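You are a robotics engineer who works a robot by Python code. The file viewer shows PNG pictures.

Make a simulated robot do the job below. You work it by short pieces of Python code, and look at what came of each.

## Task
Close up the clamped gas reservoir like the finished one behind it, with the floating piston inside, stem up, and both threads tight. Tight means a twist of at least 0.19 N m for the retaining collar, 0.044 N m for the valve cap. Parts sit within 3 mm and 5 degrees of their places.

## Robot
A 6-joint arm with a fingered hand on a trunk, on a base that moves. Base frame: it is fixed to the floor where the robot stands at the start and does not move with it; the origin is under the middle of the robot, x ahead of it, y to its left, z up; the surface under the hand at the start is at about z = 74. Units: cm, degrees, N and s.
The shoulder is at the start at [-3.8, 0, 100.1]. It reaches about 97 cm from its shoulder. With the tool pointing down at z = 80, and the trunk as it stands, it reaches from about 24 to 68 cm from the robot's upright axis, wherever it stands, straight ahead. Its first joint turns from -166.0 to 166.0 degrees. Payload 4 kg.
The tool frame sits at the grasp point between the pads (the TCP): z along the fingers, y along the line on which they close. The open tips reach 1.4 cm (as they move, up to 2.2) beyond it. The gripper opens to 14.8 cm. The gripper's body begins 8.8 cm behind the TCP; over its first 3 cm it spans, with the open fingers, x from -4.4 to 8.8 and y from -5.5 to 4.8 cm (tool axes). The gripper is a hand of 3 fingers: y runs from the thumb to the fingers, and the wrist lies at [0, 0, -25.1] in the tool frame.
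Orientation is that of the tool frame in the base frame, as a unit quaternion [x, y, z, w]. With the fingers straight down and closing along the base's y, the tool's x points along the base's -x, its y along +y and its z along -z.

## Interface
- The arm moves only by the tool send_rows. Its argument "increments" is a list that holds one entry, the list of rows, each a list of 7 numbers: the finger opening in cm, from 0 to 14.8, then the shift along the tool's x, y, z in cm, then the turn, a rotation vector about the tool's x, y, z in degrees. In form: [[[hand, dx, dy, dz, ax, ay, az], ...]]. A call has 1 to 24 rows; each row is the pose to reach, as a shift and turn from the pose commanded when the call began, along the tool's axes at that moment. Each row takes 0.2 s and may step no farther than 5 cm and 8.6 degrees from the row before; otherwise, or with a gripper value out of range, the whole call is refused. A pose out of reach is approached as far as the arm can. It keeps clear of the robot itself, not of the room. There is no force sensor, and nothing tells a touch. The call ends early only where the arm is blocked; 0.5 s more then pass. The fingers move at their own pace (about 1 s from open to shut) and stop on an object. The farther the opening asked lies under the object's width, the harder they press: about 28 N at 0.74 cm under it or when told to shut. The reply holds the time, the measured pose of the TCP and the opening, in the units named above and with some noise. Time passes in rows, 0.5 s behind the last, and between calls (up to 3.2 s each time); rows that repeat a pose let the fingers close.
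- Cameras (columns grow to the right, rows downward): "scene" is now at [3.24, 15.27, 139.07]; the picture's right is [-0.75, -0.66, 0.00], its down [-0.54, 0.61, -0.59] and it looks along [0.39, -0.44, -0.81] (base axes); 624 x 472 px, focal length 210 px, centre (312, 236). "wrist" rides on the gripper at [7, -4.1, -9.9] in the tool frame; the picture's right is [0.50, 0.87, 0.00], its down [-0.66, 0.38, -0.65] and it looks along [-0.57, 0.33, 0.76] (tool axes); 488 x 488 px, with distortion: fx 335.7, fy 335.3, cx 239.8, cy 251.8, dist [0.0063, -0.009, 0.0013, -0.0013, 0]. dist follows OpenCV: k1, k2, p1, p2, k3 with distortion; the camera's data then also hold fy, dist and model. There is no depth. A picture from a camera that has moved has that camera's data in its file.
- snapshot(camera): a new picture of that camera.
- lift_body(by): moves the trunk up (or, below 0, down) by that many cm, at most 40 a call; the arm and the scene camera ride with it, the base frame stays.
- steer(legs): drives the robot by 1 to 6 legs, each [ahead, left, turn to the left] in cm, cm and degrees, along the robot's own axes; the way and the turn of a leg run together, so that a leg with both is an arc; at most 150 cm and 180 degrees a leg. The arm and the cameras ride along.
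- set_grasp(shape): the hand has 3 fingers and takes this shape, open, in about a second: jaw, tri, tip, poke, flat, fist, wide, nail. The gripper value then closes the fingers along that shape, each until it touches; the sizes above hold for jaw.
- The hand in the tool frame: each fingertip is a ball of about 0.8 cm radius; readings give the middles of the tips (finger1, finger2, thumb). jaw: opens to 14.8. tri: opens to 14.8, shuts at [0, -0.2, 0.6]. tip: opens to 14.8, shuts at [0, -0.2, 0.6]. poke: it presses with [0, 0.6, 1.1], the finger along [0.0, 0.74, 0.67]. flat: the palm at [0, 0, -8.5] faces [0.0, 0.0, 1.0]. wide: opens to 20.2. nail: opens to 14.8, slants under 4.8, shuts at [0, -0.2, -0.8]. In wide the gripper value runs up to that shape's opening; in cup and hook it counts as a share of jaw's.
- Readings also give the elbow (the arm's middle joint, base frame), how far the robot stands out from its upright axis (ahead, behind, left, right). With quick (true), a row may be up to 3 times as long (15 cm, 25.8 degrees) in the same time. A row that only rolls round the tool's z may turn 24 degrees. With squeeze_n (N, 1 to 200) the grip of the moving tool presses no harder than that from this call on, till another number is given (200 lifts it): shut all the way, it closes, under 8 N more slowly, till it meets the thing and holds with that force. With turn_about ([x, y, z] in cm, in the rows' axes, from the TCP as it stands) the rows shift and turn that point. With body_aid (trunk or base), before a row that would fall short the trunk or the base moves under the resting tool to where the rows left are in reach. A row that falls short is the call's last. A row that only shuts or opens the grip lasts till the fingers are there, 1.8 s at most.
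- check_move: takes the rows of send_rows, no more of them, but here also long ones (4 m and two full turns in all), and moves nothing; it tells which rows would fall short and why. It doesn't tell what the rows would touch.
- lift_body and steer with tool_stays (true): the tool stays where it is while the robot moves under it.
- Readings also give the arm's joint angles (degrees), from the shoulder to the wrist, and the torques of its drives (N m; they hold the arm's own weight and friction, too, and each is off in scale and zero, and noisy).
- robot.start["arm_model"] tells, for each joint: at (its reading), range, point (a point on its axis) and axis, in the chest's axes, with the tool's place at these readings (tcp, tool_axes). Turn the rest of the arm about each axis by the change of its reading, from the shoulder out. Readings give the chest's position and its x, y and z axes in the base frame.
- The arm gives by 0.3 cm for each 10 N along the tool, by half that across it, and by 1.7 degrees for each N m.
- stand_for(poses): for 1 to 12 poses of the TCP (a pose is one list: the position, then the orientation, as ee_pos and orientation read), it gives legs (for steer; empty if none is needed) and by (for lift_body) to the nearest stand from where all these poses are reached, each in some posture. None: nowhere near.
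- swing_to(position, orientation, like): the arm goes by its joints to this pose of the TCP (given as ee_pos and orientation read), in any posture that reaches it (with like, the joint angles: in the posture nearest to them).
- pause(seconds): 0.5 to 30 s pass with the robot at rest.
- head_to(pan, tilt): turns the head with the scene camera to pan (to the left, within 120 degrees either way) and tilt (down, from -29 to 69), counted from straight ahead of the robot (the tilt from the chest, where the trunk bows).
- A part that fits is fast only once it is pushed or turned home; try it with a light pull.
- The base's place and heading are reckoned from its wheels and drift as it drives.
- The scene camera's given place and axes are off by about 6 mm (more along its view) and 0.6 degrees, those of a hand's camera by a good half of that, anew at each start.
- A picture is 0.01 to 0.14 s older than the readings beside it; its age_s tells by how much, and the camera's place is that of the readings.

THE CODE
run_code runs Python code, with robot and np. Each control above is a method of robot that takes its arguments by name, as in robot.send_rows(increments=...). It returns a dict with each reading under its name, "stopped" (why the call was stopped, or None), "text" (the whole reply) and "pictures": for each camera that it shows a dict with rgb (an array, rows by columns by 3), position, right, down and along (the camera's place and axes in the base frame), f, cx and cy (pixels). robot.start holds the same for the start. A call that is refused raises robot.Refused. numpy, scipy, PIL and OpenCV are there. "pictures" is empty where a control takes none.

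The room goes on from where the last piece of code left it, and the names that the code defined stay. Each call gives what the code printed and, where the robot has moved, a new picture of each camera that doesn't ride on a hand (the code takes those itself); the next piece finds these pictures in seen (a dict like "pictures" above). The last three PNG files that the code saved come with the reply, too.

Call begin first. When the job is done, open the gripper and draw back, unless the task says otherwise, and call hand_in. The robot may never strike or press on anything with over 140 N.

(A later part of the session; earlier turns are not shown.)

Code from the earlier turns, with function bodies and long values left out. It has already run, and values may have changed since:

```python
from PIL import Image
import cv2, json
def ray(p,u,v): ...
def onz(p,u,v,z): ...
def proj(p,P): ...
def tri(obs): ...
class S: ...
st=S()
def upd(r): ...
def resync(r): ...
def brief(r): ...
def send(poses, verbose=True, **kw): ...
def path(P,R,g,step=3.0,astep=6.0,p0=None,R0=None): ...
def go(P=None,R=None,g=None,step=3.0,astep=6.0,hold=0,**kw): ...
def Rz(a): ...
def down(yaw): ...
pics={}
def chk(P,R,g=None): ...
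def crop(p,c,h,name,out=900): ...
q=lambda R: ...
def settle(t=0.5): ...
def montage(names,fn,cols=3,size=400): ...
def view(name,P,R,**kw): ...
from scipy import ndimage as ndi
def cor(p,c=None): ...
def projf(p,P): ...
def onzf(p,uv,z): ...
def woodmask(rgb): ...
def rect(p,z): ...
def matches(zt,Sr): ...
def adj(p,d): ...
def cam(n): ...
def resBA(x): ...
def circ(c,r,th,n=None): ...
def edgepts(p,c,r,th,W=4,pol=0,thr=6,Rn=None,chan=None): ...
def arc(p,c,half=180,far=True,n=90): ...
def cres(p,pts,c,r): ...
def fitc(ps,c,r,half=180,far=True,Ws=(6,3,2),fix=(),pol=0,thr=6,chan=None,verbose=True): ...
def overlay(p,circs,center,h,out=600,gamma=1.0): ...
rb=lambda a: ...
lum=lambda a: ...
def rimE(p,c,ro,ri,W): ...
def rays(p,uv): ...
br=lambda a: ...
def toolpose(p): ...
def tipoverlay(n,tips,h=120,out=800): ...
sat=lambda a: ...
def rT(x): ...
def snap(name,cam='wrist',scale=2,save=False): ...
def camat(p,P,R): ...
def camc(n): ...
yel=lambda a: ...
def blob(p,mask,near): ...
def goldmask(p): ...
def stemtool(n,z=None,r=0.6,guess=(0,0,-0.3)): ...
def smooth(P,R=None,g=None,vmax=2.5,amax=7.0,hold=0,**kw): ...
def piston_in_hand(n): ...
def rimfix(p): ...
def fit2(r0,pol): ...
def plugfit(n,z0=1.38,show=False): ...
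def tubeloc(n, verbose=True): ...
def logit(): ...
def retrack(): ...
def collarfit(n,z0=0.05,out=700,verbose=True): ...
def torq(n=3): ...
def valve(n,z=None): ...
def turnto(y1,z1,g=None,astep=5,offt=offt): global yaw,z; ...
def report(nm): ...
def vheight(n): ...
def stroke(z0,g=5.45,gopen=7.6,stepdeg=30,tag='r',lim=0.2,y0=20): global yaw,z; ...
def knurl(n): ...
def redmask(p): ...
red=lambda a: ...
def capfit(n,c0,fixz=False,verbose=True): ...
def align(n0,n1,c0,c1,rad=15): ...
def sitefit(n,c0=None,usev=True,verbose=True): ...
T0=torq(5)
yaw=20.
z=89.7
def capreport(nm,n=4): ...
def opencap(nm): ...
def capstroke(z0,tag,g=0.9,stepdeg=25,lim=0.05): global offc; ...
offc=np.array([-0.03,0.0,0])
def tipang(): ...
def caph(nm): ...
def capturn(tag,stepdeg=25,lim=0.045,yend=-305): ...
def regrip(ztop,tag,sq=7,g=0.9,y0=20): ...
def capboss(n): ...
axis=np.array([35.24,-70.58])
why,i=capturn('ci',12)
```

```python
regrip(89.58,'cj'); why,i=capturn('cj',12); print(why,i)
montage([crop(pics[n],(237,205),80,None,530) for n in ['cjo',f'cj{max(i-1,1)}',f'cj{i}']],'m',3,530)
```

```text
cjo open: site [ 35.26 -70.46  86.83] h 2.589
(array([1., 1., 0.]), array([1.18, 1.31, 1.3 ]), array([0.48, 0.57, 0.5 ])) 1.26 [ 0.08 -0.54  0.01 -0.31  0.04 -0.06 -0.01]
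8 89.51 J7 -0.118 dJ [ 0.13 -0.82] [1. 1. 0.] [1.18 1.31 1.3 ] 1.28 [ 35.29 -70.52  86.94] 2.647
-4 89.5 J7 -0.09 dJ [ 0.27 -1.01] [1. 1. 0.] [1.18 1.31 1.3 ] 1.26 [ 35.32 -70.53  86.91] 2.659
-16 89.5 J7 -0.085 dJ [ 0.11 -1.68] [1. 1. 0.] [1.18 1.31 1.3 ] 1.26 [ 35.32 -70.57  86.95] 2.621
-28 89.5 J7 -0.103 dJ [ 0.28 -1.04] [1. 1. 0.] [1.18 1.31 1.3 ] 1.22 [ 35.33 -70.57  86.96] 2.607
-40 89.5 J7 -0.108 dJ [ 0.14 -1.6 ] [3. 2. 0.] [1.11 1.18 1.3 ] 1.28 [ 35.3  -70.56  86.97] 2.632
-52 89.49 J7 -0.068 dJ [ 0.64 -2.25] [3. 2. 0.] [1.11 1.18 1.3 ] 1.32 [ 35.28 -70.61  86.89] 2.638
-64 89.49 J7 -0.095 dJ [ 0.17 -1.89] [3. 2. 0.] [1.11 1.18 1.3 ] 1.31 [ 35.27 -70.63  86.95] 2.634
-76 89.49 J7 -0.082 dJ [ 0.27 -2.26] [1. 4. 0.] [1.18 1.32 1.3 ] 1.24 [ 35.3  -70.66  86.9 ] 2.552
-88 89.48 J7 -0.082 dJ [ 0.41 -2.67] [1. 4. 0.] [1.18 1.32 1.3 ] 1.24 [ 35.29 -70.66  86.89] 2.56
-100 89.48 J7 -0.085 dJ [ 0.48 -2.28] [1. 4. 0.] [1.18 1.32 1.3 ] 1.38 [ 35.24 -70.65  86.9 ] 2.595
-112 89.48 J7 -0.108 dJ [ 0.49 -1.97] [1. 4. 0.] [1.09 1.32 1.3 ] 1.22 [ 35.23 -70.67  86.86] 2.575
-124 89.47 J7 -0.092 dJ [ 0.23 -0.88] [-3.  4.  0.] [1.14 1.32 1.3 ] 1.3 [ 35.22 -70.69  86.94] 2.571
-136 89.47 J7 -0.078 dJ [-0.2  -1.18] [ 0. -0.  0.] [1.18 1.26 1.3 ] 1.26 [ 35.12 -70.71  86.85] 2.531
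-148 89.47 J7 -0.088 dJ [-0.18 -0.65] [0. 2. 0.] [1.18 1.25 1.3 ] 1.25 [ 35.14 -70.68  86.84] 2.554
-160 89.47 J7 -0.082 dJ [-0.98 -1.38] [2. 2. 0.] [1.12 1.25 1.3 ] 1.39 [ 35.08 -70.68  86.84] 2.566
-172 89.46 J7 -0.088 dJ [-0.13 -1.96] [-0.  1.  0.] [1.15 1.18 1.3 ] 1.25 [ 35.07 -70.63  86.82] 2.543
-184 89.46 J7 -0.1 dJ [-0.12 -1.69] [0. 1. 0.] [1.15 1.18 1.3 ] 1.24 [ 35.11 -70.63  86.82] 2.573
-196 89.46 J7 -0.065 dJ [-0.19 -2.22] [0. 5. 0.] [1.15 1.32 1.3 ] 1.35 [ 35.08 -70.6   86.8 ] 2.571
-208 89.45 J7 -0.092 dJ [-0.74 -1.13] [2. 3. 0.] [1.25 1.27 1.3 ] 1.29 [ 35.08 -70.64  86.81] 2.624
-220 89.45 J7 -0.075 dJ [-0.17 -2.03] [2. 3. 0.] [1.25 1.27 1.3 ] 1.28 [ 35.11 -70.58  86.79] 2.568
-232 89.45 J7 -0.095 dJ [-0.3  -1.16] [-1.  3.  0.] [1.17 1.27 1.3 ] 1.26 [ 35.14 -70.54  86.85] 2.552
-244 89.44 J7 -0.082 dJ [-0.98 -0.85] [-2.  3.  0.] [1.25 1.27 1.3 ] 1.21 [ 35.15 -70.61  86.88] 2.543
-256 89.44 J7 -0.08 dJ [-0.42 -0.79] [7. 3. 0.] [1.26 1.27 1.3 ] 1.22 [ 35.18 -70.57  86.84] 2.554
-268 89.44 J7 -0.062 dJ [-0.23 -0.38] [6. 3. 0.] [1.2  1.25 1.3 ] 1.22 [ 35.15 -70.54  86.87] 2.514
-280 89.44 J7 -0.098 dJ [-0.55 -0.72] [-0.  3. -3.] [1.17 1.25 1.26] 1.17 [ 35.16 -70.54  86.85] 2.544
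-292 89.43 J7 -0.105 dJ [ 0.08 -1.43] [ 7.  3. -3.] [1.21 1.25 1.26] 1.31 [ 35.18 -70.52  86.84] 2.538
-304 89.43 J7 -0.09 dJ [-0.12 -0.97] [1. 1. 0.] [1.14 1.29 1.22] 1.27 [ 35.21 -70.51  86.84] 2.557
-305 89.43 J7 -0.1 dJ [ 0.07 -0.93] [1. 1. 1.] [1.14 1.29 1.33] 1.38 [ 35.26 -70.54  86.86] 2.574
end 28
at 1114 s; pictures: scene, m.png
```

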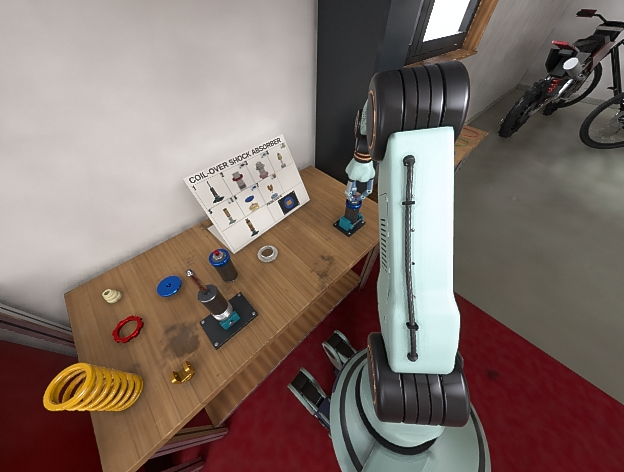

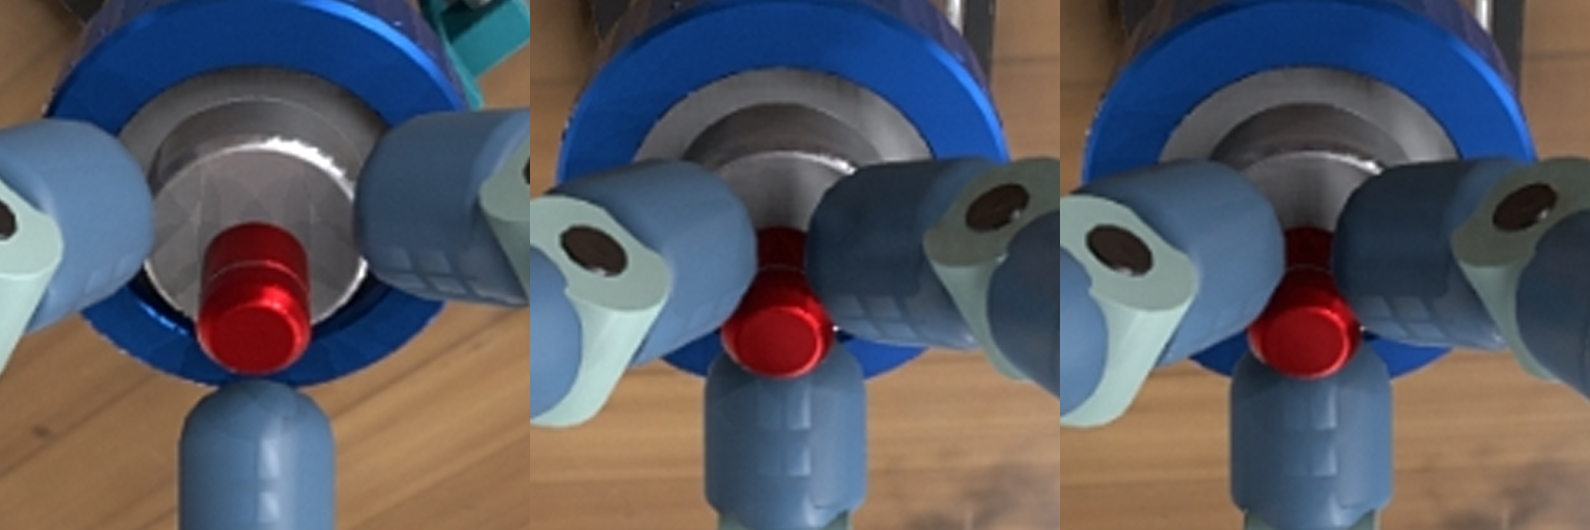

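```python
go(g=2.8,hold=2); turnto(20,89.58,astep=8,offt=offc); s,h=opencap('cko'); brief(st.last); print(st.last['chest position'],st.last['robot x, y, heading'])
ns=['cbo','cc1','cfo','cgo','cho','cio','cjo','cko']
def prof(n):
    p=camc(n); s=sitefit(n,[axis[0],axis[1],87.0],False,False)
    # feature rows along the centre line: collar inner edge, boss foot, cap bottom, cap ring, cap far edge
    d=s[:2]-p['position'][:2]; d/=np.linalg.norm(d)
    u=projf(p,s+[0,0,1.5])[0]
    col=np.mean([ndi.map_coordinates(p['rgb'][...,k].astype(float),[np.repeat(np.arange(130,260,0.1)[:,None],7,1),np.tile(u[0]+np.arange(-3,4),(1300,1))],order=3).mean(1)[None] for k in [0]],0)
    C=np.stack([ndi.map_coordinates(p['rgb'][...,k].astype(float),[np.repeat(np.arange(130,260,0.1)[:,None],7,1),np.tile(u[0]+np.arange(-3,4),(1300,1))],order=3).mean(1) for k in range(3)],1)
    v=np.arange(130,260,0.1); g=np.gradient(ndi.gaussian_filter1d(C,5,axis=0),axis=0)
    def pk(sig,a,b): m=(v>a)&(v<b); return v[m][sig[m].argmax()]
    ci_=pk(g[:,0]-g[:,2],135,152); cb=pk(-g[:,1],186,200); far=pk(g[:,2]-g[:,0],230,248); ring=pk(ndi.gaussian_filter1d(C[:,1],4),201,213)
    return np.round([ci_,cb-ci_,ring-ci_,far-ci_],1),s
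for n in ns: print(n,*prof(n),capboss(n)[0])
montage([overlay(camc(n),[],sitefit(n,[axis[0],axis[1],87.0],False,False)+[0,0,1.3],55,400) for n in ns],'m',4,400)
```

```text
t 1116.2 pos [35.31, -70.74, 89.6] err [ 0.09 -0.14  0.17] rerr [-0.1  -0.05 -0.03] grip 2.83 stopped None
cko open: site [ 35.25 -70.55  86.76] h 2.594
t 1125.5 pos [35.41, -70.67, 89.62] err [ 0.2  -0.08  0.04] rerr [-0.13  0.09  0.08] grip 2.83 stopped None
[-6.66, -30.13, 100.61] [0.45, -30.28, 0.1]
cbo [145.3  48.7  63.7  97.7] [ 35.25 -70.49  87.18] [2.69 1.38]
cc1 [143.2  49.   62.9 103.2] [ 35.23 -70.48  87.21] [2.63 1.37]
cfo [143.9  48.1  61.3  94.4] [ 35.33 -70.51  87.15] [2.6  1.29]
cgo [141.4  49.4  61.9  95.3] [ 35.28 -70.6   87.09] [2.57 1.26]
cho [142.3  49.5  62.2  95.5] [ 35.26 -70.54  86.99] [2.6  1.28]
cio [143.9  48.6  60.8  94.1] [ 35.26 -70.49  86.95] [2.56 1.25]
cjo [144.5  47.7  59.7  93. ] [ 35.26 -70.46  86.83] [2.54 1.22]
cko [141.9  48.1  60.1  93.5] [ 35.25 -70.54  86.75] [2.45 1.17]
at 1125 s; pictures: scene, m.png
```

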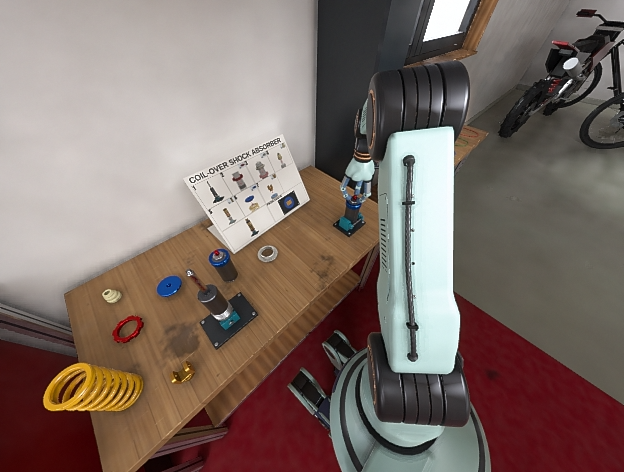

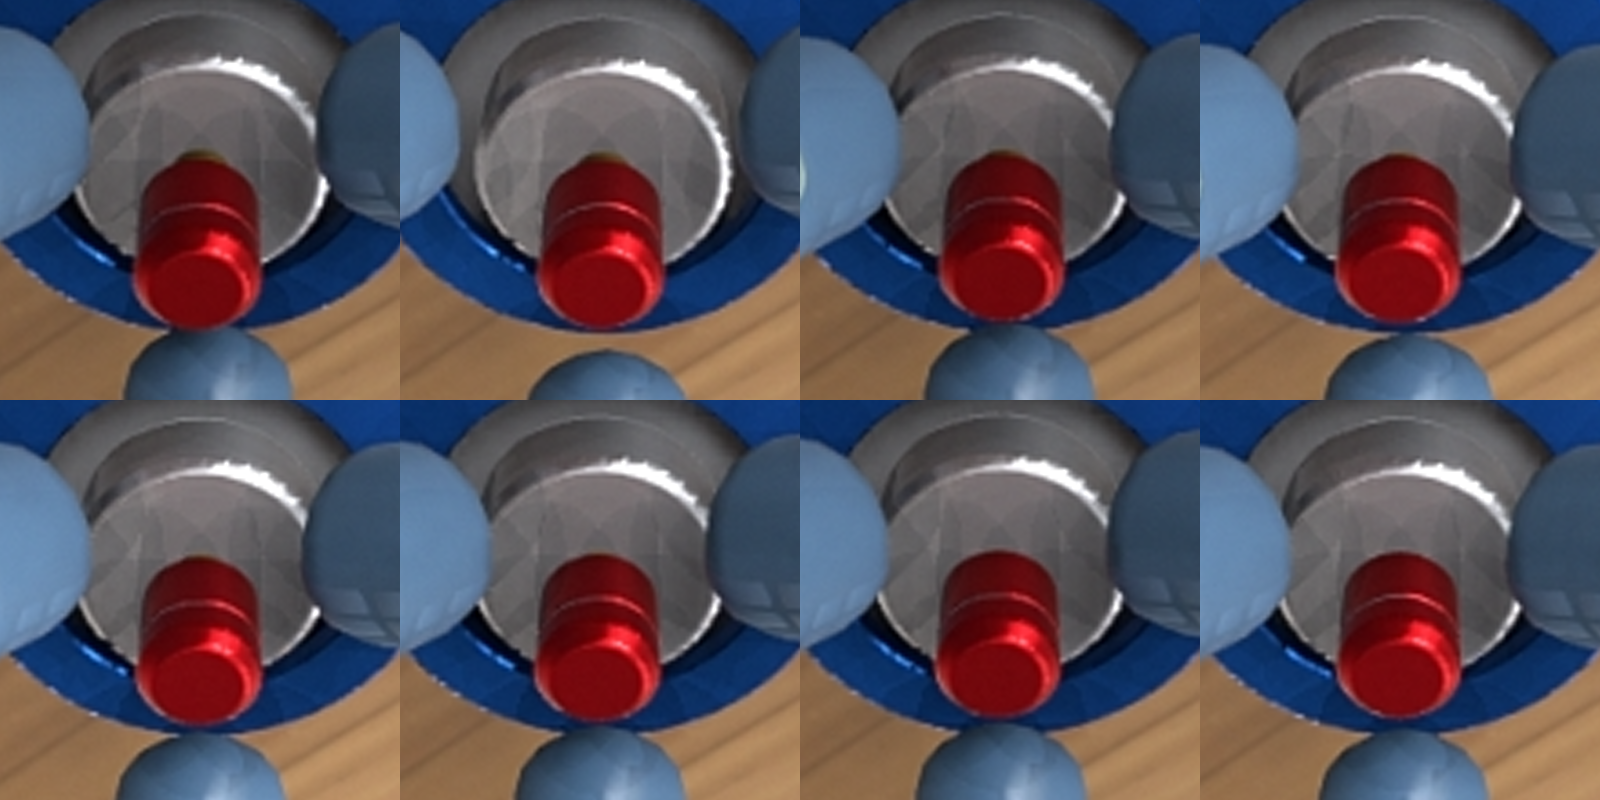

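```python
def regrip2(tag,sq=7,g=0.9,y0=20,dz=0.0):
    global axis
    if st.g<2: go(g=2.8,hold=2,verbose=False)
    if yaw!=y0: turnto(y0,z+0.1,astep=8,offt=offc)
    s,h=opencap(tag+'o'); print(capboss(tag+'o')[0],prof(tag+'o')[0] if y0==20 else '')
    turnto(y0,h[2]+dz,offt=offc)
    go(g=2.2,hold=1,verbose=False)
    r=go(g=g,hold=4,squeeze_n=sq,verbose=False); turnto(yaw,z-0.12,offt=offc); print(tipang(),st.last['grip_width'],torq(3)-T0)
axis=np.array([35.21,-70.59])
regrip2('cl'); why,i=capturn('cl',18); print(why,i)
montage([crop(pics[n],(237,205),80,None,530) for n in ['clo',f'cl{max(i-1,1)}',f'cl{i}']],'m',3,530)
```

```text
clo open: site [ 35.25 -70.54  86.76] h 2.592
[2.46 1.15] [141.9  48.   60.1  93.4]
(array([-1.,  0.,  1.]), array([1.3 , 1.29, 1.32]), array([0.65, 0.55, 0.64])) 0.93 [ 0.38 -0.06 -0.03  0.04 -0.14 -0.06 -0.01]
2 89.22 J7 -0.088 dJ [0.6  0.25] [-6. -1.  0.] [1.16 1.27 1.25] 1.14 [ 35.26 -70.51  86.76] 2.523
-16 89.22 J7 -0.068 dJ [-0.08 -0.14] [3. 2. 0.] [1.13 1.23 1.25] 1.14 [ 35.3  -70.57  86.78] 2.492
-34 89.21 J7 -0.085 dJ [ 0.2  -0.19] [-3.  4.  0.] [1.27 1.27 1.25] 1.15 [ 35.29 -70.54  86.81] 2.468
-52 89.21 J7 -0.065 dJ [0.21 0.19] [2. 4. 0.] [1.16 1.27 1.25] 1.18 [ 35.33 -70.59  86.82] 2.493
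-70 89.2 J7 -0.09 dJ [ 0.35 -0.55] [2. 4. 0.] [1.16 1.27 1.25] 1.17 [ 35.24 -70.58  86.83] 2.553
-88 89.2 J7 -0.075 dJ [-0.04  0.83] [-1. -1.  0.] [1.13 1.26 1.25] 1.1 [ 35.27 -70.62  86.85] 2.507
-106 89.2 J7 -0.075 dJ [ 0.02 -0.39] [-5.  9.  0.] [1.29 1.23 1.4 ] 1.09 [ 35.23 -70.6   86.81] 2.522
-124 89.19 J7 -0.11 dJ [ 0.11 -0.39] [-0.  0.  0.] [1.28 1.13 1.4 ] 1.1 [ 35.21 -70.6   86.83] 2.518
-142 89.19 J7 -0.108 dJ [-0.21 -0.25] [-3.  4. -2.] [1.17 1.19 1.19] 1.09 [ 35.2  -70.65  86.77] 2.553
-160 89.18 J7 -0.108 dJ [-0.01 -0.48] [ 3. -1. -2.] [1.21 1.15 1.19] 1.17 [ 35.18 -70.67  86.82] 2.524
-178 89.18 J7 -0.128 dJ [ 0.09 -0.58] [ 3. -1. -2.] [1.21 1.15 1.19] 1.18 [ 35.16 -70.64  86.83] 2.514
-196 89.17 J7 -0.118 dJ [ 0.06 -0.22] [ 1. -2.  4.] [1.27 1.15 1.13] 1.17 [ 35.18 -70.65  86.79] 2.584
-214 89.17 J7 -0.078 dJ [ 0.02 -0.56] [ 4. -3.  1.] [1.21 1.16 1.24] 1.21 [ 35.13 -70.59  86.79] 2.579
-232 89.16 J7 -0.088 dJ [ 0.09 -0.39] [ 4. -3.  1.] [1.21 1.19 1.24] 1.21 [ 35.13 -70.57  86.81] 2.533
-250 89.16 J7 -0.08 dJ [-0.09 -0.45] [ 4. -3.  1.] [1.21 1.19 1.18] 1.16 [ 35.15 -70.56  86.84] 2.493
-268 89.16 J7 -0.12 dJ [ 0.25 -0.2 ] [ 2. -1.  1.] [1.22 1.16 1.18] 1.17 [ 35.16 -70.59  86.84] 2.475
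-286 89.15 J7 -0.078 dJ [ 0.29 -0.16] [ 0. -2.  2.] [1.21 1.22 1.18] 1.08 [ 35.18 -70.57  86.83] 2.483
-304 89.15 J7 -0.095 dJ [ 0.12 -0.22] [-5.  3. -3.] [1.22 1.11 1.33] 1.03 [ 35.22 -70.56  86.77] 2.471
-305 89.15 J7 -0.08 dJ [ 0.3 -0.2] [-1.  3. -3.] [1.29 1.11 1.33] 1.03 [ 35.23 -70.57  86.76] 2.474
end 19
at 1192 s; pictures: scene, m.png
```

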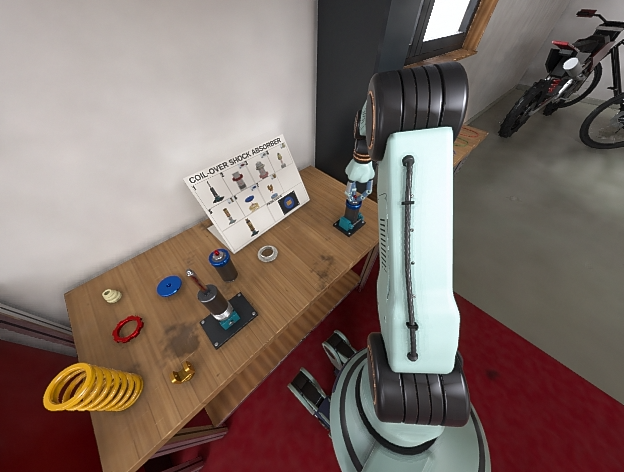

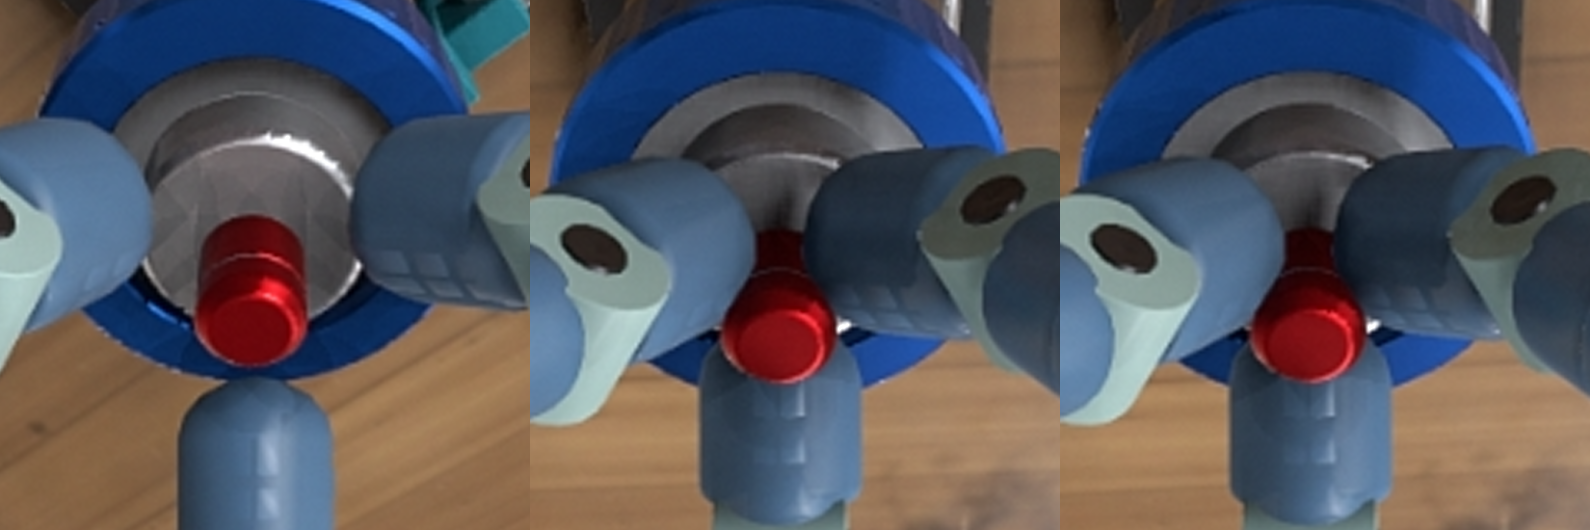

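```python
regrip2('cm',g=0.7,dz=0.08); why,i=capturn('cm',18); print(why,i)
montage([crop(pics[n],(237,205),80,None,530) for n in ['cmo',f'cm{max(i-1,1)}',f'cm{i}']],'m',3,530)
```

```text
cmo open: site [ 35.28 -70.5   86.68] h 2.54
[2.49 1.16] [146.6  47.5  59.5  93.5]
(array([-1.,  0., -1.]), array([1.14, 1.3 , 1.31]), array([0.54, 0.49, 0.49])) 1.19 [ 0.03 -0.72  0.   -0.3   0.   -0.01  0.01]
2 89.18 J7 -0.068 dJ [-0.05  0.69] [ 5.  3. -1.] [1.24 1.24 1.31] 1.16 [ 35.26 -70.53  86.71] 2.517
-16 89.17 J7 -0.078 dJ [0.09 0.49] [ 2.  3. -1.] [1.21 1.24 1.17] 1.25 [ 35.27 -70.56  86.76] 2.491
-34 89.17 J7 -0.075 dJ [ 0.18 -0.17] [ 2.  3. -1.] [1.21 1.3  1.17] 1.26 [ 35.3  -70.57  86.78] 2.48
-52 89.16 J7 -0.08 dJ [ 0.02 -0.27] [1. 3. 1.] [1.22 1.3  1.26] 1.23 [ 35.31 -70.59  86.78] 2.496
-70 89.16 J7 -0.05 dJ [0.23 0.05] [-0.  3.  1.] [1.21 1.3  1.26] 1.1 [ 35.3  -70.66  86.8 ] 2.491
-88 89.15 J7 -0.12 dJ [ 0.29 -0.45] [0. 3. 1.] [1.13 1.28 1.26] 1.09 [ 35.28 -70.67  86.76] 2.498
-106 89.15 J7 -0.098 dJ [ 0.27 -0.19] [-0. -2.  1.] [1.17 1.25 1.26] 1.06 [ 35.25 -70.67  86.75] 2.498
-124 89.14 J7 -0.082 dJ [ 0.03 -0.06] [-0. -2.  1.] [1.17 1.25 1.26] 1.06 [ 35.2  -70.69  86.74] 2.482
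-142 89.14 J7 -0.085 dJ [-0.14 -0.72] [-0. -2.  2.] [1.2  1.25 1.23] 1.14 [ 35.2  -70.7   86.72] 2.542
-160 89.13 J7 -0.092 dJ [ 0.05 -0.44] [-0. -2.  2.] [1.16 1.25 1.23] 1.13 [ 35.14 -70.66  86.71] 2.53
-178 89.13 J7 -0.075 dJ [ 0.26 -0.21] [-3. -2.  2.] [1.25 1.25 1.23] 1.11 [ 35.14 -70.65  86.75] 2.498
-196 89.13 J7 -0.088 dJ [-0.07 -0.65] [ 0. -2.  2.] [1.17 1.25 1.23] 1.14 [ 35.1  -70.63  86.71] 2.543
-214 89.12 J7 -0.102 dJ [-0.12 -0.38] [ 4. -0. -1.] [1.18 1.29 1.31] 1.09 [ 35.1 -70.6  86.7] 2.591
-232 89.12 J7 -0.105 dJ [ 0.16 -0.73] [-2.  0. -1.] [1.19 1.22 1.21] 1.1 [ 35.09 -70.57  86.7 ] 2.528
-250 89.11 J7 -0.068 dJ [ 0.1  -0.44] [ 2.  1. -1.] [1.22 1.3  1.21] 1.19 [ 35.14 -70.54  86.76] 2.551
-268 89.11 J7 -0.085 dJ [-0.05 -0.57] [ 2.  1. -1.] [1.22 1.3  1.21] 1.2 [ 35.16 -70.52  86.78] 2.536
-286 89.1 J7 -0.072 dJ [ 0.04 -0.73] [ 2.  1. -1.] [1.05 1.3  1.21] 1.16 [ 35.19 -70.49  86.73] 2.52
-304 89.1 J7 -0.078 dJ [-0.06 -0.49] [-2.  1. -1.] [1.1  1.3  1.21] 1.14 [ 35.22 -70.49  86.74] 2.526
-305 89.1 J7 -0.07 dJ [-0.09 -1.35] [2. 1. 1.] [1.15 1.3  1.2 ] 1.21 [ 35.22 -70.49  86.71] 2.55
end 19
at 1269 s; pictures: scene, m.png
```

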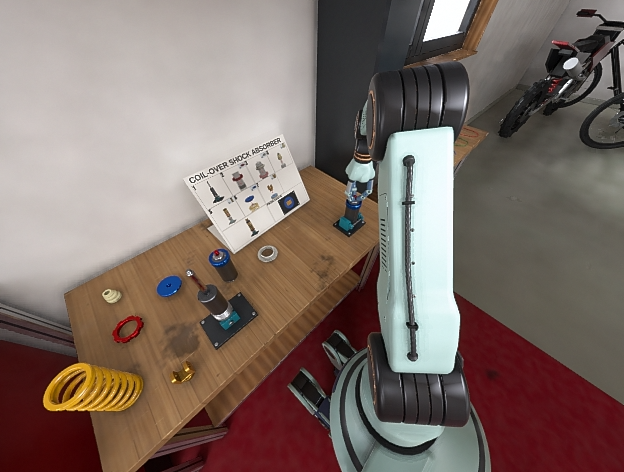

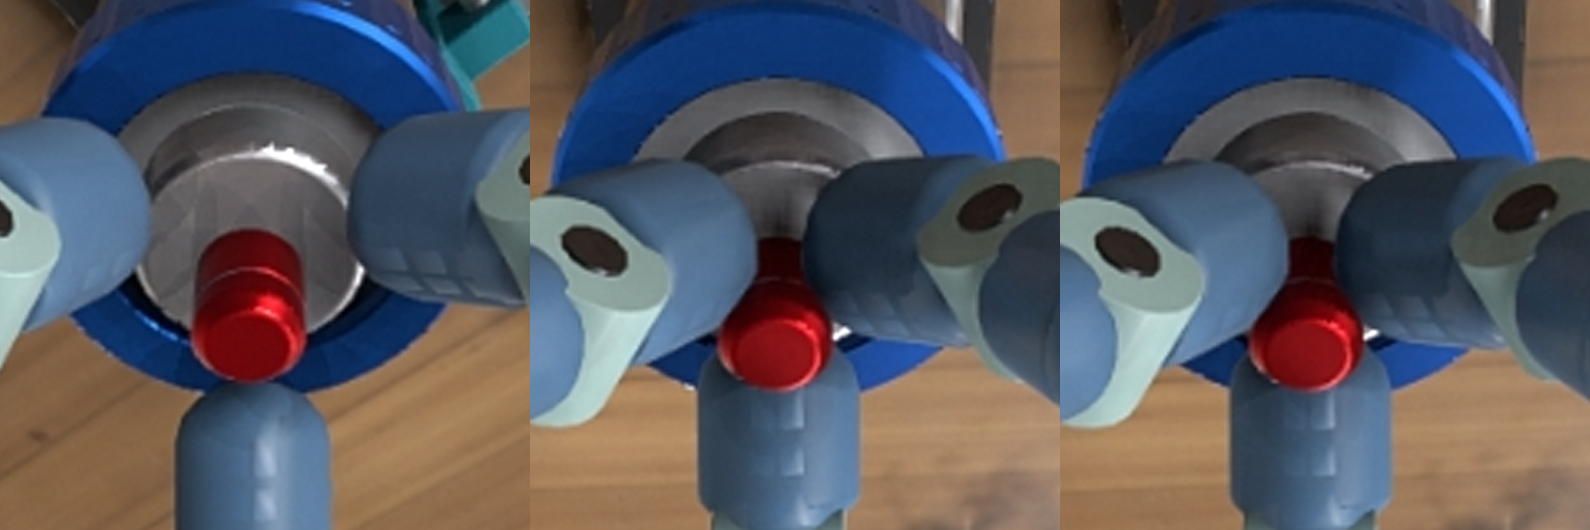

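```python
go(g=5,hold=2,verbose=False); turnto(-60,z+0.1,astep=8,offt=offc)
def avgsnap(nm,n=6):
    L=[]
    for i in range(n):
        settle(); L.append(snap(nm)['rgb'].astype(float))
    pics[nm]['avg']=np.mean(L,0); return pics[nm]
def zoom(nm,c,h,out=800,gain=1.0,gamma=1.0):
    a=pics[nm].get('avg',pics[nm]['rgb'].astype(float)); u,v=c
    M=np.array([[out/(2*h),0,-(u-h)*out/(2*h)],[0,out/(2*h),-(v-h)*out/(2*h)]])
    im=cv2.warpAffine(a.astype(np.float32),M,(out,out),flags=cv2.INTER_LANCZOS4)
    return (255*np.clip(im*gain/255,0,1)**gamma).astype(np.uint8)
avgsnap('d0'); print(capboss('d0'))
montage([zoom('d0',(236,212),30,800,1.6,0.8),zoom('d0',(236,185),60,800,1.3,1.2)],'m',2,800)
```

```text
(array([2.53, 1.28]), array([0.01, 0.04]))
at 1280 s; pictures: scene, m.png
```

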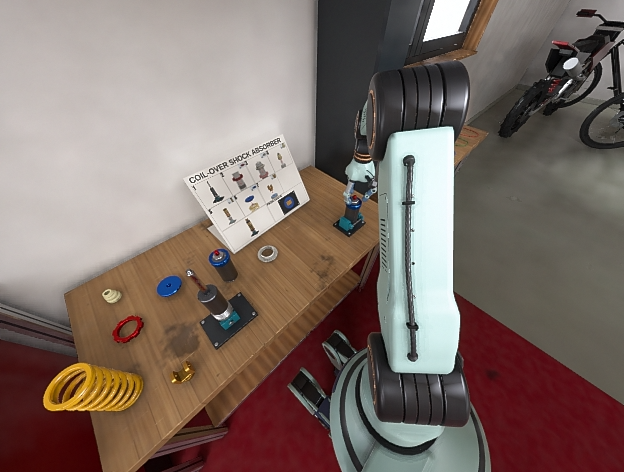

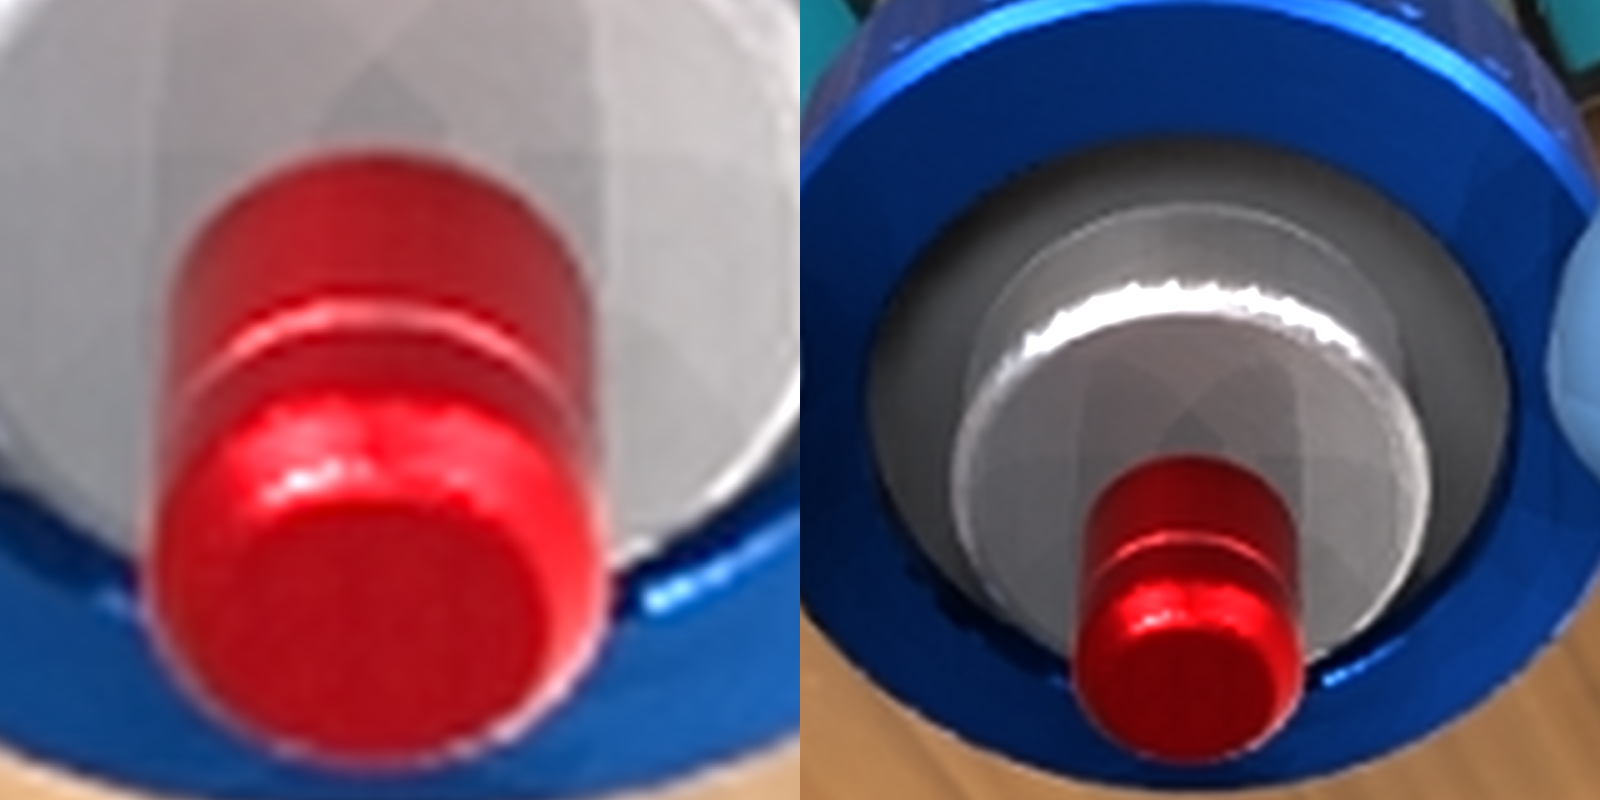

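```python
regrip2('dn',g=0.7,dz=0.08,y0=-60)
def ringstrip(n,half=45):
    p=camc(n); s=sitefit(n,[axis[0],axis[1],86.75],False,False); a=arc(p,s,0)[0]+np.pi
    b=fitc([p],[s[0],s[1],s[2]+0.66],1.45,half=35,far=False,pol=-1,chan=lum,Ws=(4,3,2),fix=(2,3),verbose=False)
    th=a+np.radians(np.arange(-half,half,0.25)); rows=[]
    for dr in np.arange(-0.2,0.15,0.01):
        uv=projf(p,circ([s[0],s[1],s[2]+0.66],1.45+dr,th)); rows.append(ndi.map_coordinates(p['rgb'].astype(float).mean(2),[uv[:,1],uv[:,0]],order=3))
    return np.array(rows)
turnto(yaw-10,z,offt=offc)
S_=[]
for i in range(12):
    r=turnto(yaw-1.5,z,offt=offc); t=r['joint torques'][6]; settle(); snap(f'dn{i}'); S_.append(ringstrip(f'dn{i}')); print(yaw,t,r['joint angles'][6],end=' | ')
im=np.vstack([np.vstack([k,np.zeros((2,k.shape[1]))]) for k in S_])
Image.fromarray(np.clip(im,0,255).astype(np.uint8)).resize((im.shape[1]*3,im.shape[0]*2),Image.BICUBIC).save('m.png')
```

```text
dno open: site [ 35.23 -70.54  86.77] h 2.508
[2.53 1.28] 
(array([-2.,  3., -2.]), array([1.25, 1.27, 1.33]), array([0.54, 0.4 , 0.43])) 1.47 [-0.02  1.33 -0.13  0.51  0.01  0.    0.03]
-71.5 -0.07 -71.8 | -73.0 -0.01 -70.2 | -74.5 -0.09 -68.9 | -76.0 -0.02 -67.4 | -77.5 -0.08 -65.9 | -79.0 -0.15 -64.4 | -80.5 -0.05 -62.6 | -82.0 -0.12 -61.2 | -83.5 -0.14 -59.7 | -85.0 -0.11 -58.2 | -86.5 -0.05 -56.7 | -88.0 -0.08 -55.2 |
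at 1300 s; pictures: scene, m.png
```

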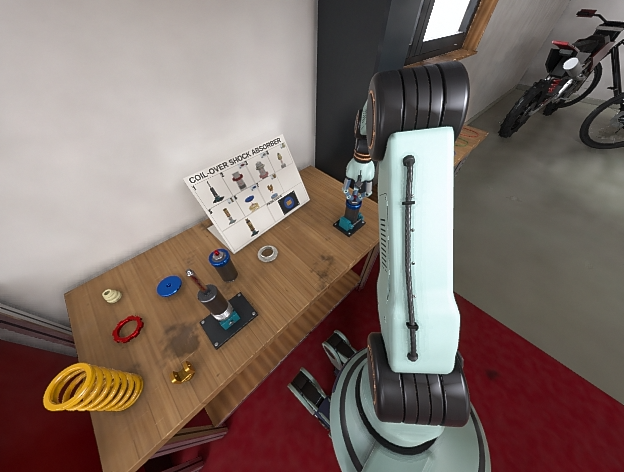

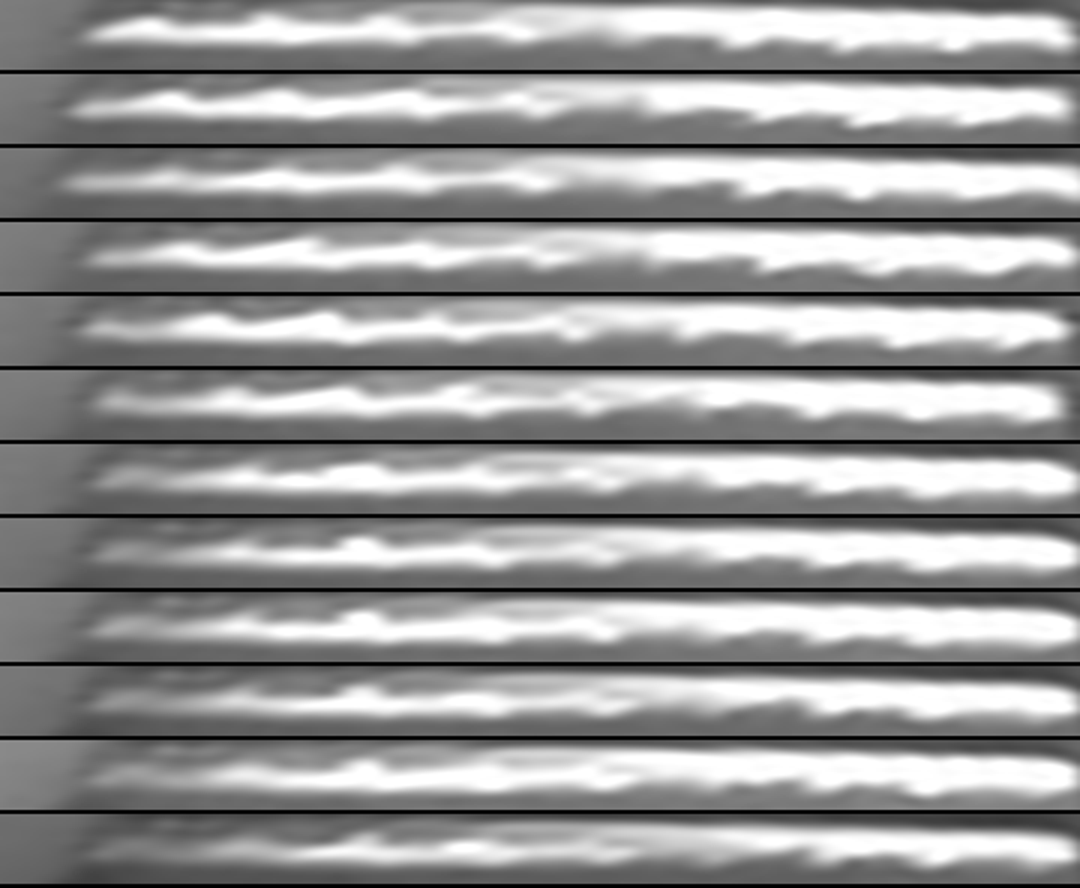

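```python
def phase(k,half=45,N=40):
    th=np.arange(-half,half,0.25); hp=k-ndi.gaussian_filter1d(k,18,axis=1)
    w=np.hanning(len(th)); c=(hp*w*np.exp(-1j*np.radians(th)*N)).sum(1)
    return c
for N in (32,36,38,40,42,44,48): print(N,np.mean([np.abs(phase(k,N=N)).sum() for k in S_]).round())
C=[phase(k) for k in S_]
d=[-np.degrees(np.angle((C[i+1]*C[i].conj()).sum()))/40 for i in range(len(C)-1)]
print('plug lag per 1.5 deg step',np.round(d,2))
print(st.last['fingertips'],torq(6)-T0)
```

```text
32 16082.0
36 24554.0
38 25274.0
40 23213.0
42 19035.0
44 13297.0
48 6267.0
plug lag per 1.5 deg step [ 1.77 -0.38  1.45  1.83  1.31  1.73 -0.19  0.2   0.05  0.17 -0.  ]
[[1.09, 0.61, 0.47], [-1.03, 0.6, 0.53], [0.02, -1.29, 0.36]] [-0.1  -0.17 -0.05  0.1  -0.04  0.07  0.02]
at 1303 s; pictures: scene
```

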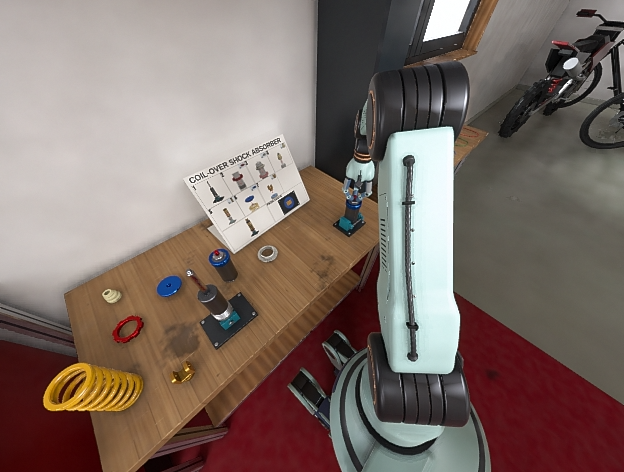

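```python
regrip2('dp',sq=11,g=0.7,dz=0.08,y0=0)
def captool(n):
    p=camc(n); s,h=caph(n); P,R=pics[n]['cmd']; return R.inv().apply(s+[0,0,h]-P),s,h
snap('dp0'); print(captool('dp0'))
for i in range(1,7):
    turnto(yaw,z-0.1,offt=offc); T=torq(3); snap('dp1'); a,rr,zz=tipang()
    print(round(z,2),'dJ',(T-T0)[:2],a,rr,zz,st.last['grip_width'],*captool('dp1'))
    if T[1]-T0[1]>5.5 or abs(a).max()>12: break
montage([crop(pics[n],(237,205),80,None,700) for n in ['dp0','dp1']],'m',2,700)
```

```text
dpo open: site [ 35.2  -70.54  86.68] h 2.455
[2.52 1.27] 
(array([-0.,  2., -1.]), array([1.2 , 1.26, 1.27]), array([0.53, 0.42, 0.47])) 1.19 [ 0.11  0.21 -0.02  0.18 -0.02  0.   -0.  ]
(array([-0.04,  0.07, -0.11]), array([ 35.22, -70.52,  86.63]), np.float64(2.581))
89.0 dJ [-0.13  1.21] [-1.  1. -1.] [1.13 1.2  1.27] [0.44 0.48 0.47] 1.2 [-0.05  0.06 -0.15] [ 35.23 -70.53  86.58] 2.572
88.9 dJ [-0.04  2.52] [ 2. -4. -1.] [1.15 1.21 1.27] [0.45 0.35 0.47] 1.32 [-0.04  0.06 -0.22] [ 35.22 -70.53  86.54] 2.579
88.8 dJ [-0.02  2.36] [ 2. -4. -1.] [1.15 1.21 1.27] [0.45 0.35 0.47] 1.32 [-0.04  0.06 -0.23] [ 35.22 -70.53  86.45] 2.577
88.7 dJ [0.65 4.88] [ 2. -4. -1.] [1.15 1.21 1.27] [0.45 0.35 0.47] 1.32 [-0.05  0.08 -0.28] [ 35.23 -70.51  86.4 ] 2.57
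88.6 dJ [-0.25  5.79] [ 2. -4. -1.] [1.15 1.21 1.27] [0.45 0.35 0.47] 1.32 [-0.06  0.06 -0.29] [ 35.24 -70.53  86.3 ] 2.581
at 1322 s; pictures: scene, m.png
```

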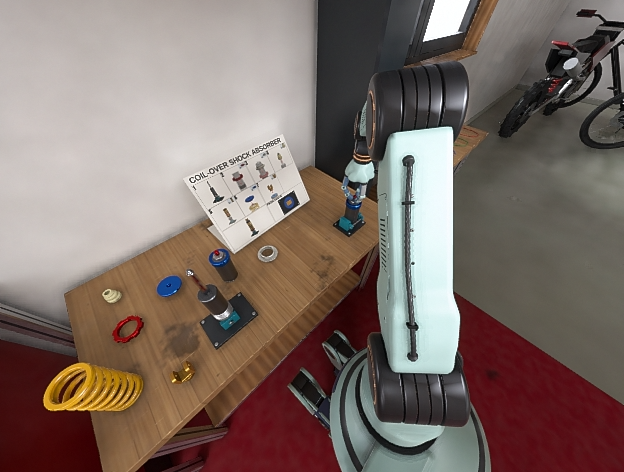

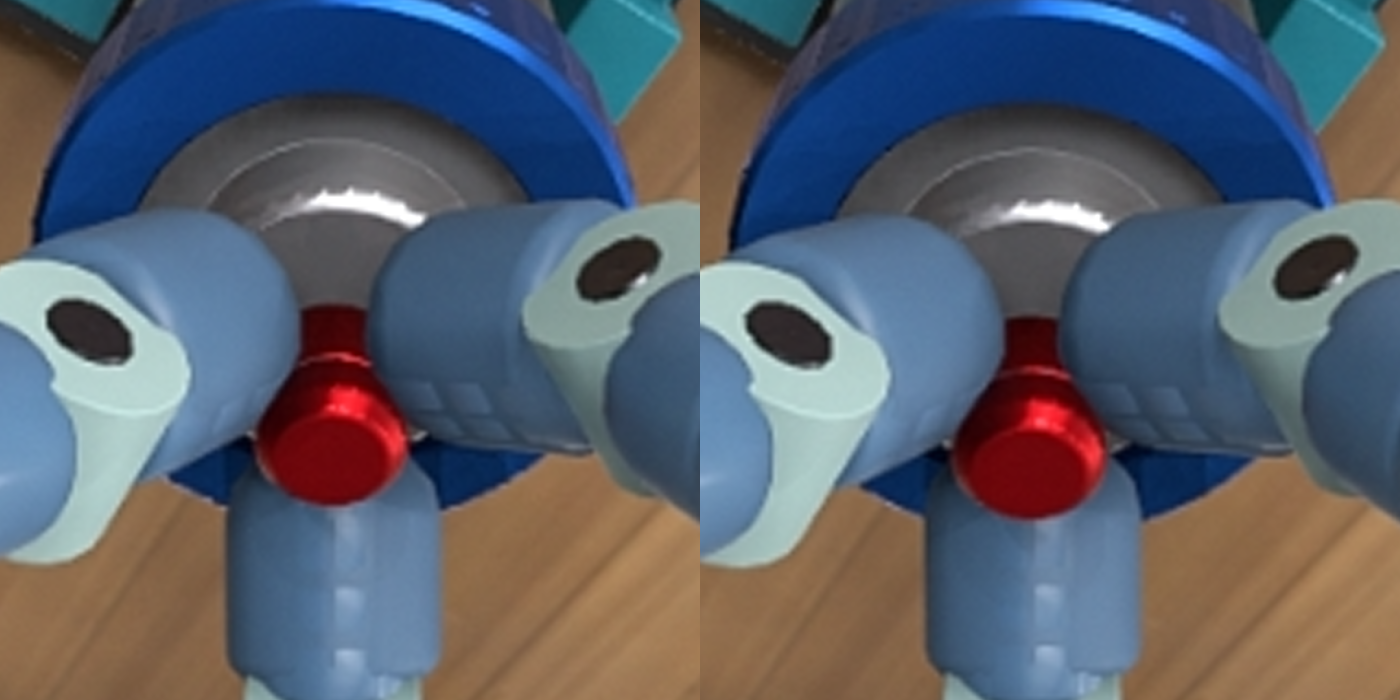

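```python
NT=38
def pressturn(tag,nsteps,step=3.0,nread=4,stopT=0.11,keep=None):
    snap(tag+'s'); Cp=phase(ringstrip(tag+'s'),N=NT); out=[]
    for i in range(nsteps):
        r=turnto(yaw-step,z,offt=offc); t0=r['joint torques'][6]; T=torq(nread); snap(f'{tag}{i}')
        Cn=phase(ringstrip(f'{tag}{i}'),N=NT); cc=(Cn*Cp.conj()).sum(); lag=-np.degrees(np.angle(cc))/NT; Cp=Cn
        a,rr,zz=tipang(); ct_,s,h=captool(f'{tag}{i}'); t7=(t0+T[6]*nread)/(nread+1)
        print(yaw,'J7',round(t7+0.093,3),'dJ',(T-T0)[:2],'pluglag',round(lag,1),a,rr,st.last['grip_width'],'cap',ct_,h)
        out.append(t7+0.093)
        if abs(a).max()>16 or ct_[2]<-0.55: print('stop: fingers'); break
        if len(out)>1 and np.mean(out[-2:])>stopT: print('stop: torque'); break
    return i
i=pressturn('dq',14)
montage([crop(pics[n],(237,205),80,None,700) for n in ['dqs',f'dq{i}']],'m',2,700)
```

```text
-3.0 J7 0.003 dJ [0.55 5.33] pluglag 2.7 [ 2. -4. -1.] [1.15 1.21 1.27] 1.32 cap [-0.08  0.08 -0.28] 2.57
-6.0 J7 -0.015 dJ [-0.06  5.79] pluglag 3.4 [-5.  3.  4.] [1.15 1.23 1.2 ] 1.36 cap [-0.12  0.07 -0.32] 2.567
-9.0 J7 0.061 dJ [-0.12  5.29] pluglag 2.6 [2. 3. 4.] [1.06 1.23 1.2 ] 1.43 cap [-0.09  0.08 -0.36] 2.562
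-12.0 J7 0.045 dJ [-0.56  5.58] pluglag 3.1 [3. 3. 4.] [1.09 1.23 1.2 ] 1.36 cap [-0.13  0.07 -0.34] 2.559
-15.0 J7 0.041 dJ [-0.61  5.97] pluglag 2.6 [ 3. 10. -1.] [1.13 1.18 1.11] 1.46 cap [-0.12  0.12 -0.29] 2.542
-18.0 J7 0.035 dJ [-1.43  5.5 ] pluglag 3.3 [-5. 10. -1.] [1.14 1.18 1.11] 1.44 cap [-0.12  0.11 -0.3 ] 2.559
-21.0 J7 0.061 dJ [-1.54  5.71] pluglag 2.5 [-4. -4. -1.] [1.23 1.16 1.11] 1.29 cap [-0.06  0.12 -0.32] 2.513
-24.0 J7 0.069 dJ [-1.43  4.98] pluglag 3.5 [-5.  0.  3.] [1.08 1.35 1.2 ] 1.42 cap [-0.1  0.1 -0.3] 2.538
-27.0 J7 0.089 dJ [-0.54  5.59] pluglag 3.3 [-5.  0.  3.] [1.08 1.35 1.2 ] 1.42 cap [-0.11  0.11 -0.32] 2.526
-30.0 J7 0.049 dJ [-0.96  5.65] pluglag 2.6 [-1.  3. -2.] [1.14 1.24 1.07] 1.29 cap [-0.1   0.15 -0.31] 2.537
-33.0 J7 0.067 dJ [-0.51  5.38] pluglag 2.7 [-6.  3. -2.] [1.2  1.24 1.07] 1.29 cap [-0.09  0.15 -0.32] 2.527
-36.0 J7 0.065 dJ [-0.65  5.31] pluglag 3.7 [-4. -3. -2.] [1.08 1.29 1.07] 1.28 cap [-0.09  0.15 -0.33] 2.519
-39.0 J7 0.065 dJ [-0.49  4.71] pluglag 3.2 [-1. -3.  1.] [1.16 1.17 1.12] 1.47 cap [-0.09  0.12 -0.39] 2.526
-42.0 J7 0.057 dJ [-0.38  5.14] pluglag 3.2 [-1. -3.  1.] [1.16 1.17 1.12] 1.47 cap [-0.08  0.11 -0.36] 2.53
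at 1358 s; pictures: scene, m.png
```

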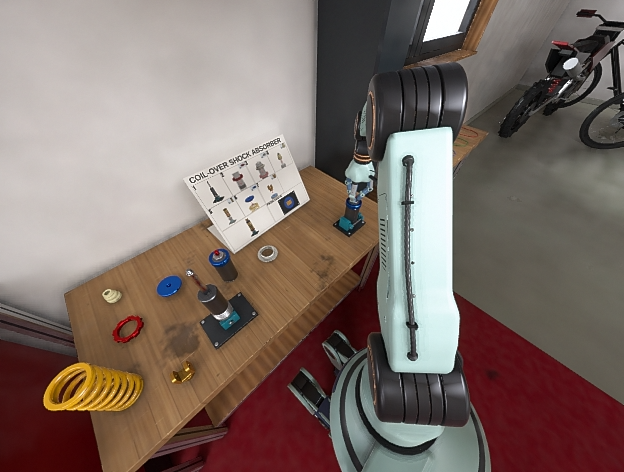

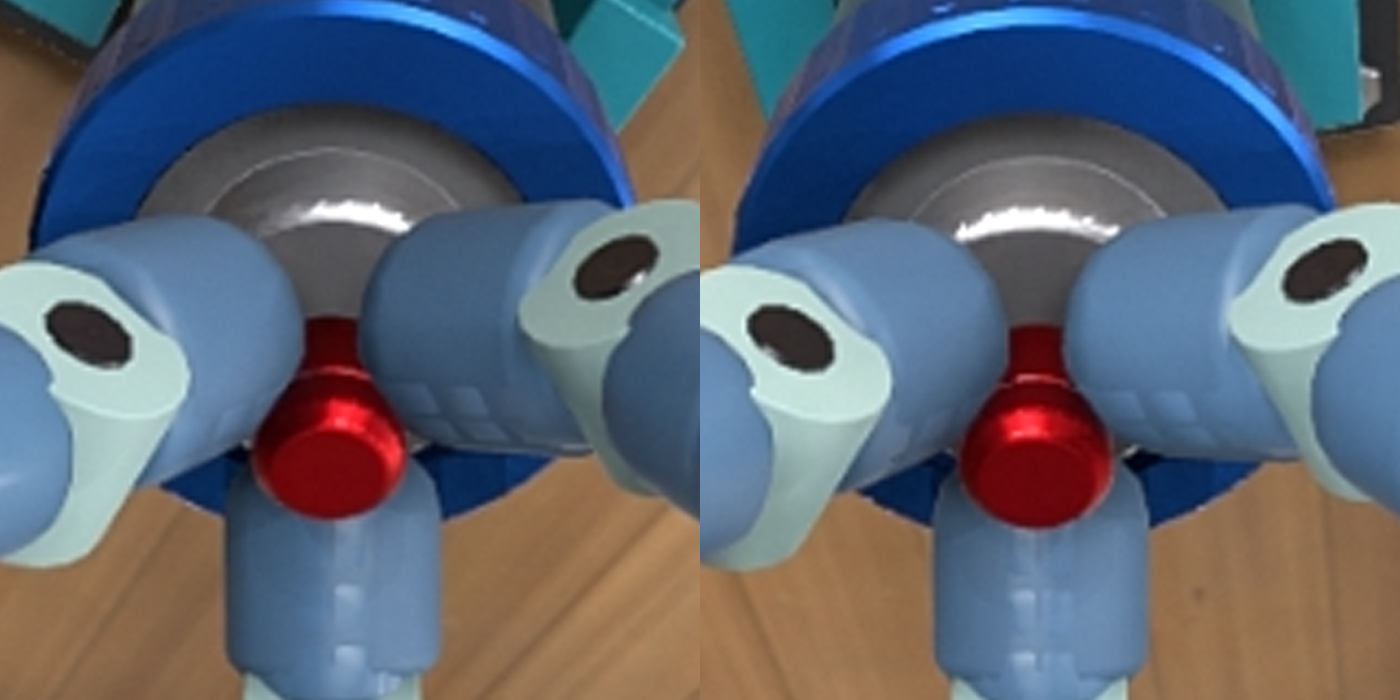

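```python
i=pressturn('dr',12,nread=5,stopT=0.10)
montage([crop(pics[n],(237,205),80,None,700) for n in ['drs',f'dr{i}']],'m',2,700)
```

```text
-45.0 J7 0.09 dJ [-0.44  5.78] pluglag 2.9 [-0. -2.  1.] [1.11 1.22 1.12] 1.44 cap [-0.07  0.11 -0.33] 2.519
-48.0 J7 0.053 dJ [-1.18  4.86] pluglag 3.5 [-0. -2. -0.] [1.11 1.22 1.22] 1.44 cap [-0.09  0.07 -0.33] 2.528
-51.0 J7 0.08 dJ [-0.68  5.13] pluglag 3.0 [-2. -2. -0.] [1.15 1.22 1.22] 1.45 cap [-0.09  0.09 -0.33] 2.529
-54.0 J7 0.11 dJ [-0.89  5.15] pluglag 3.5 [-3.  6. -0.] [1.22 1.14 1.22] 1.51 cap [-0.09  0.09 -0.34] 2.521
-57.0 J7 0.093 dJ [-1.89  4.66] pluglag 2.7 [-3.  1. -2.] [1.22 1.3  1.09] 1.42 cap [-0.09  0.08 -0.34] 2.518
stop: torque
at 1374 s; pictures: scene, m.png
```

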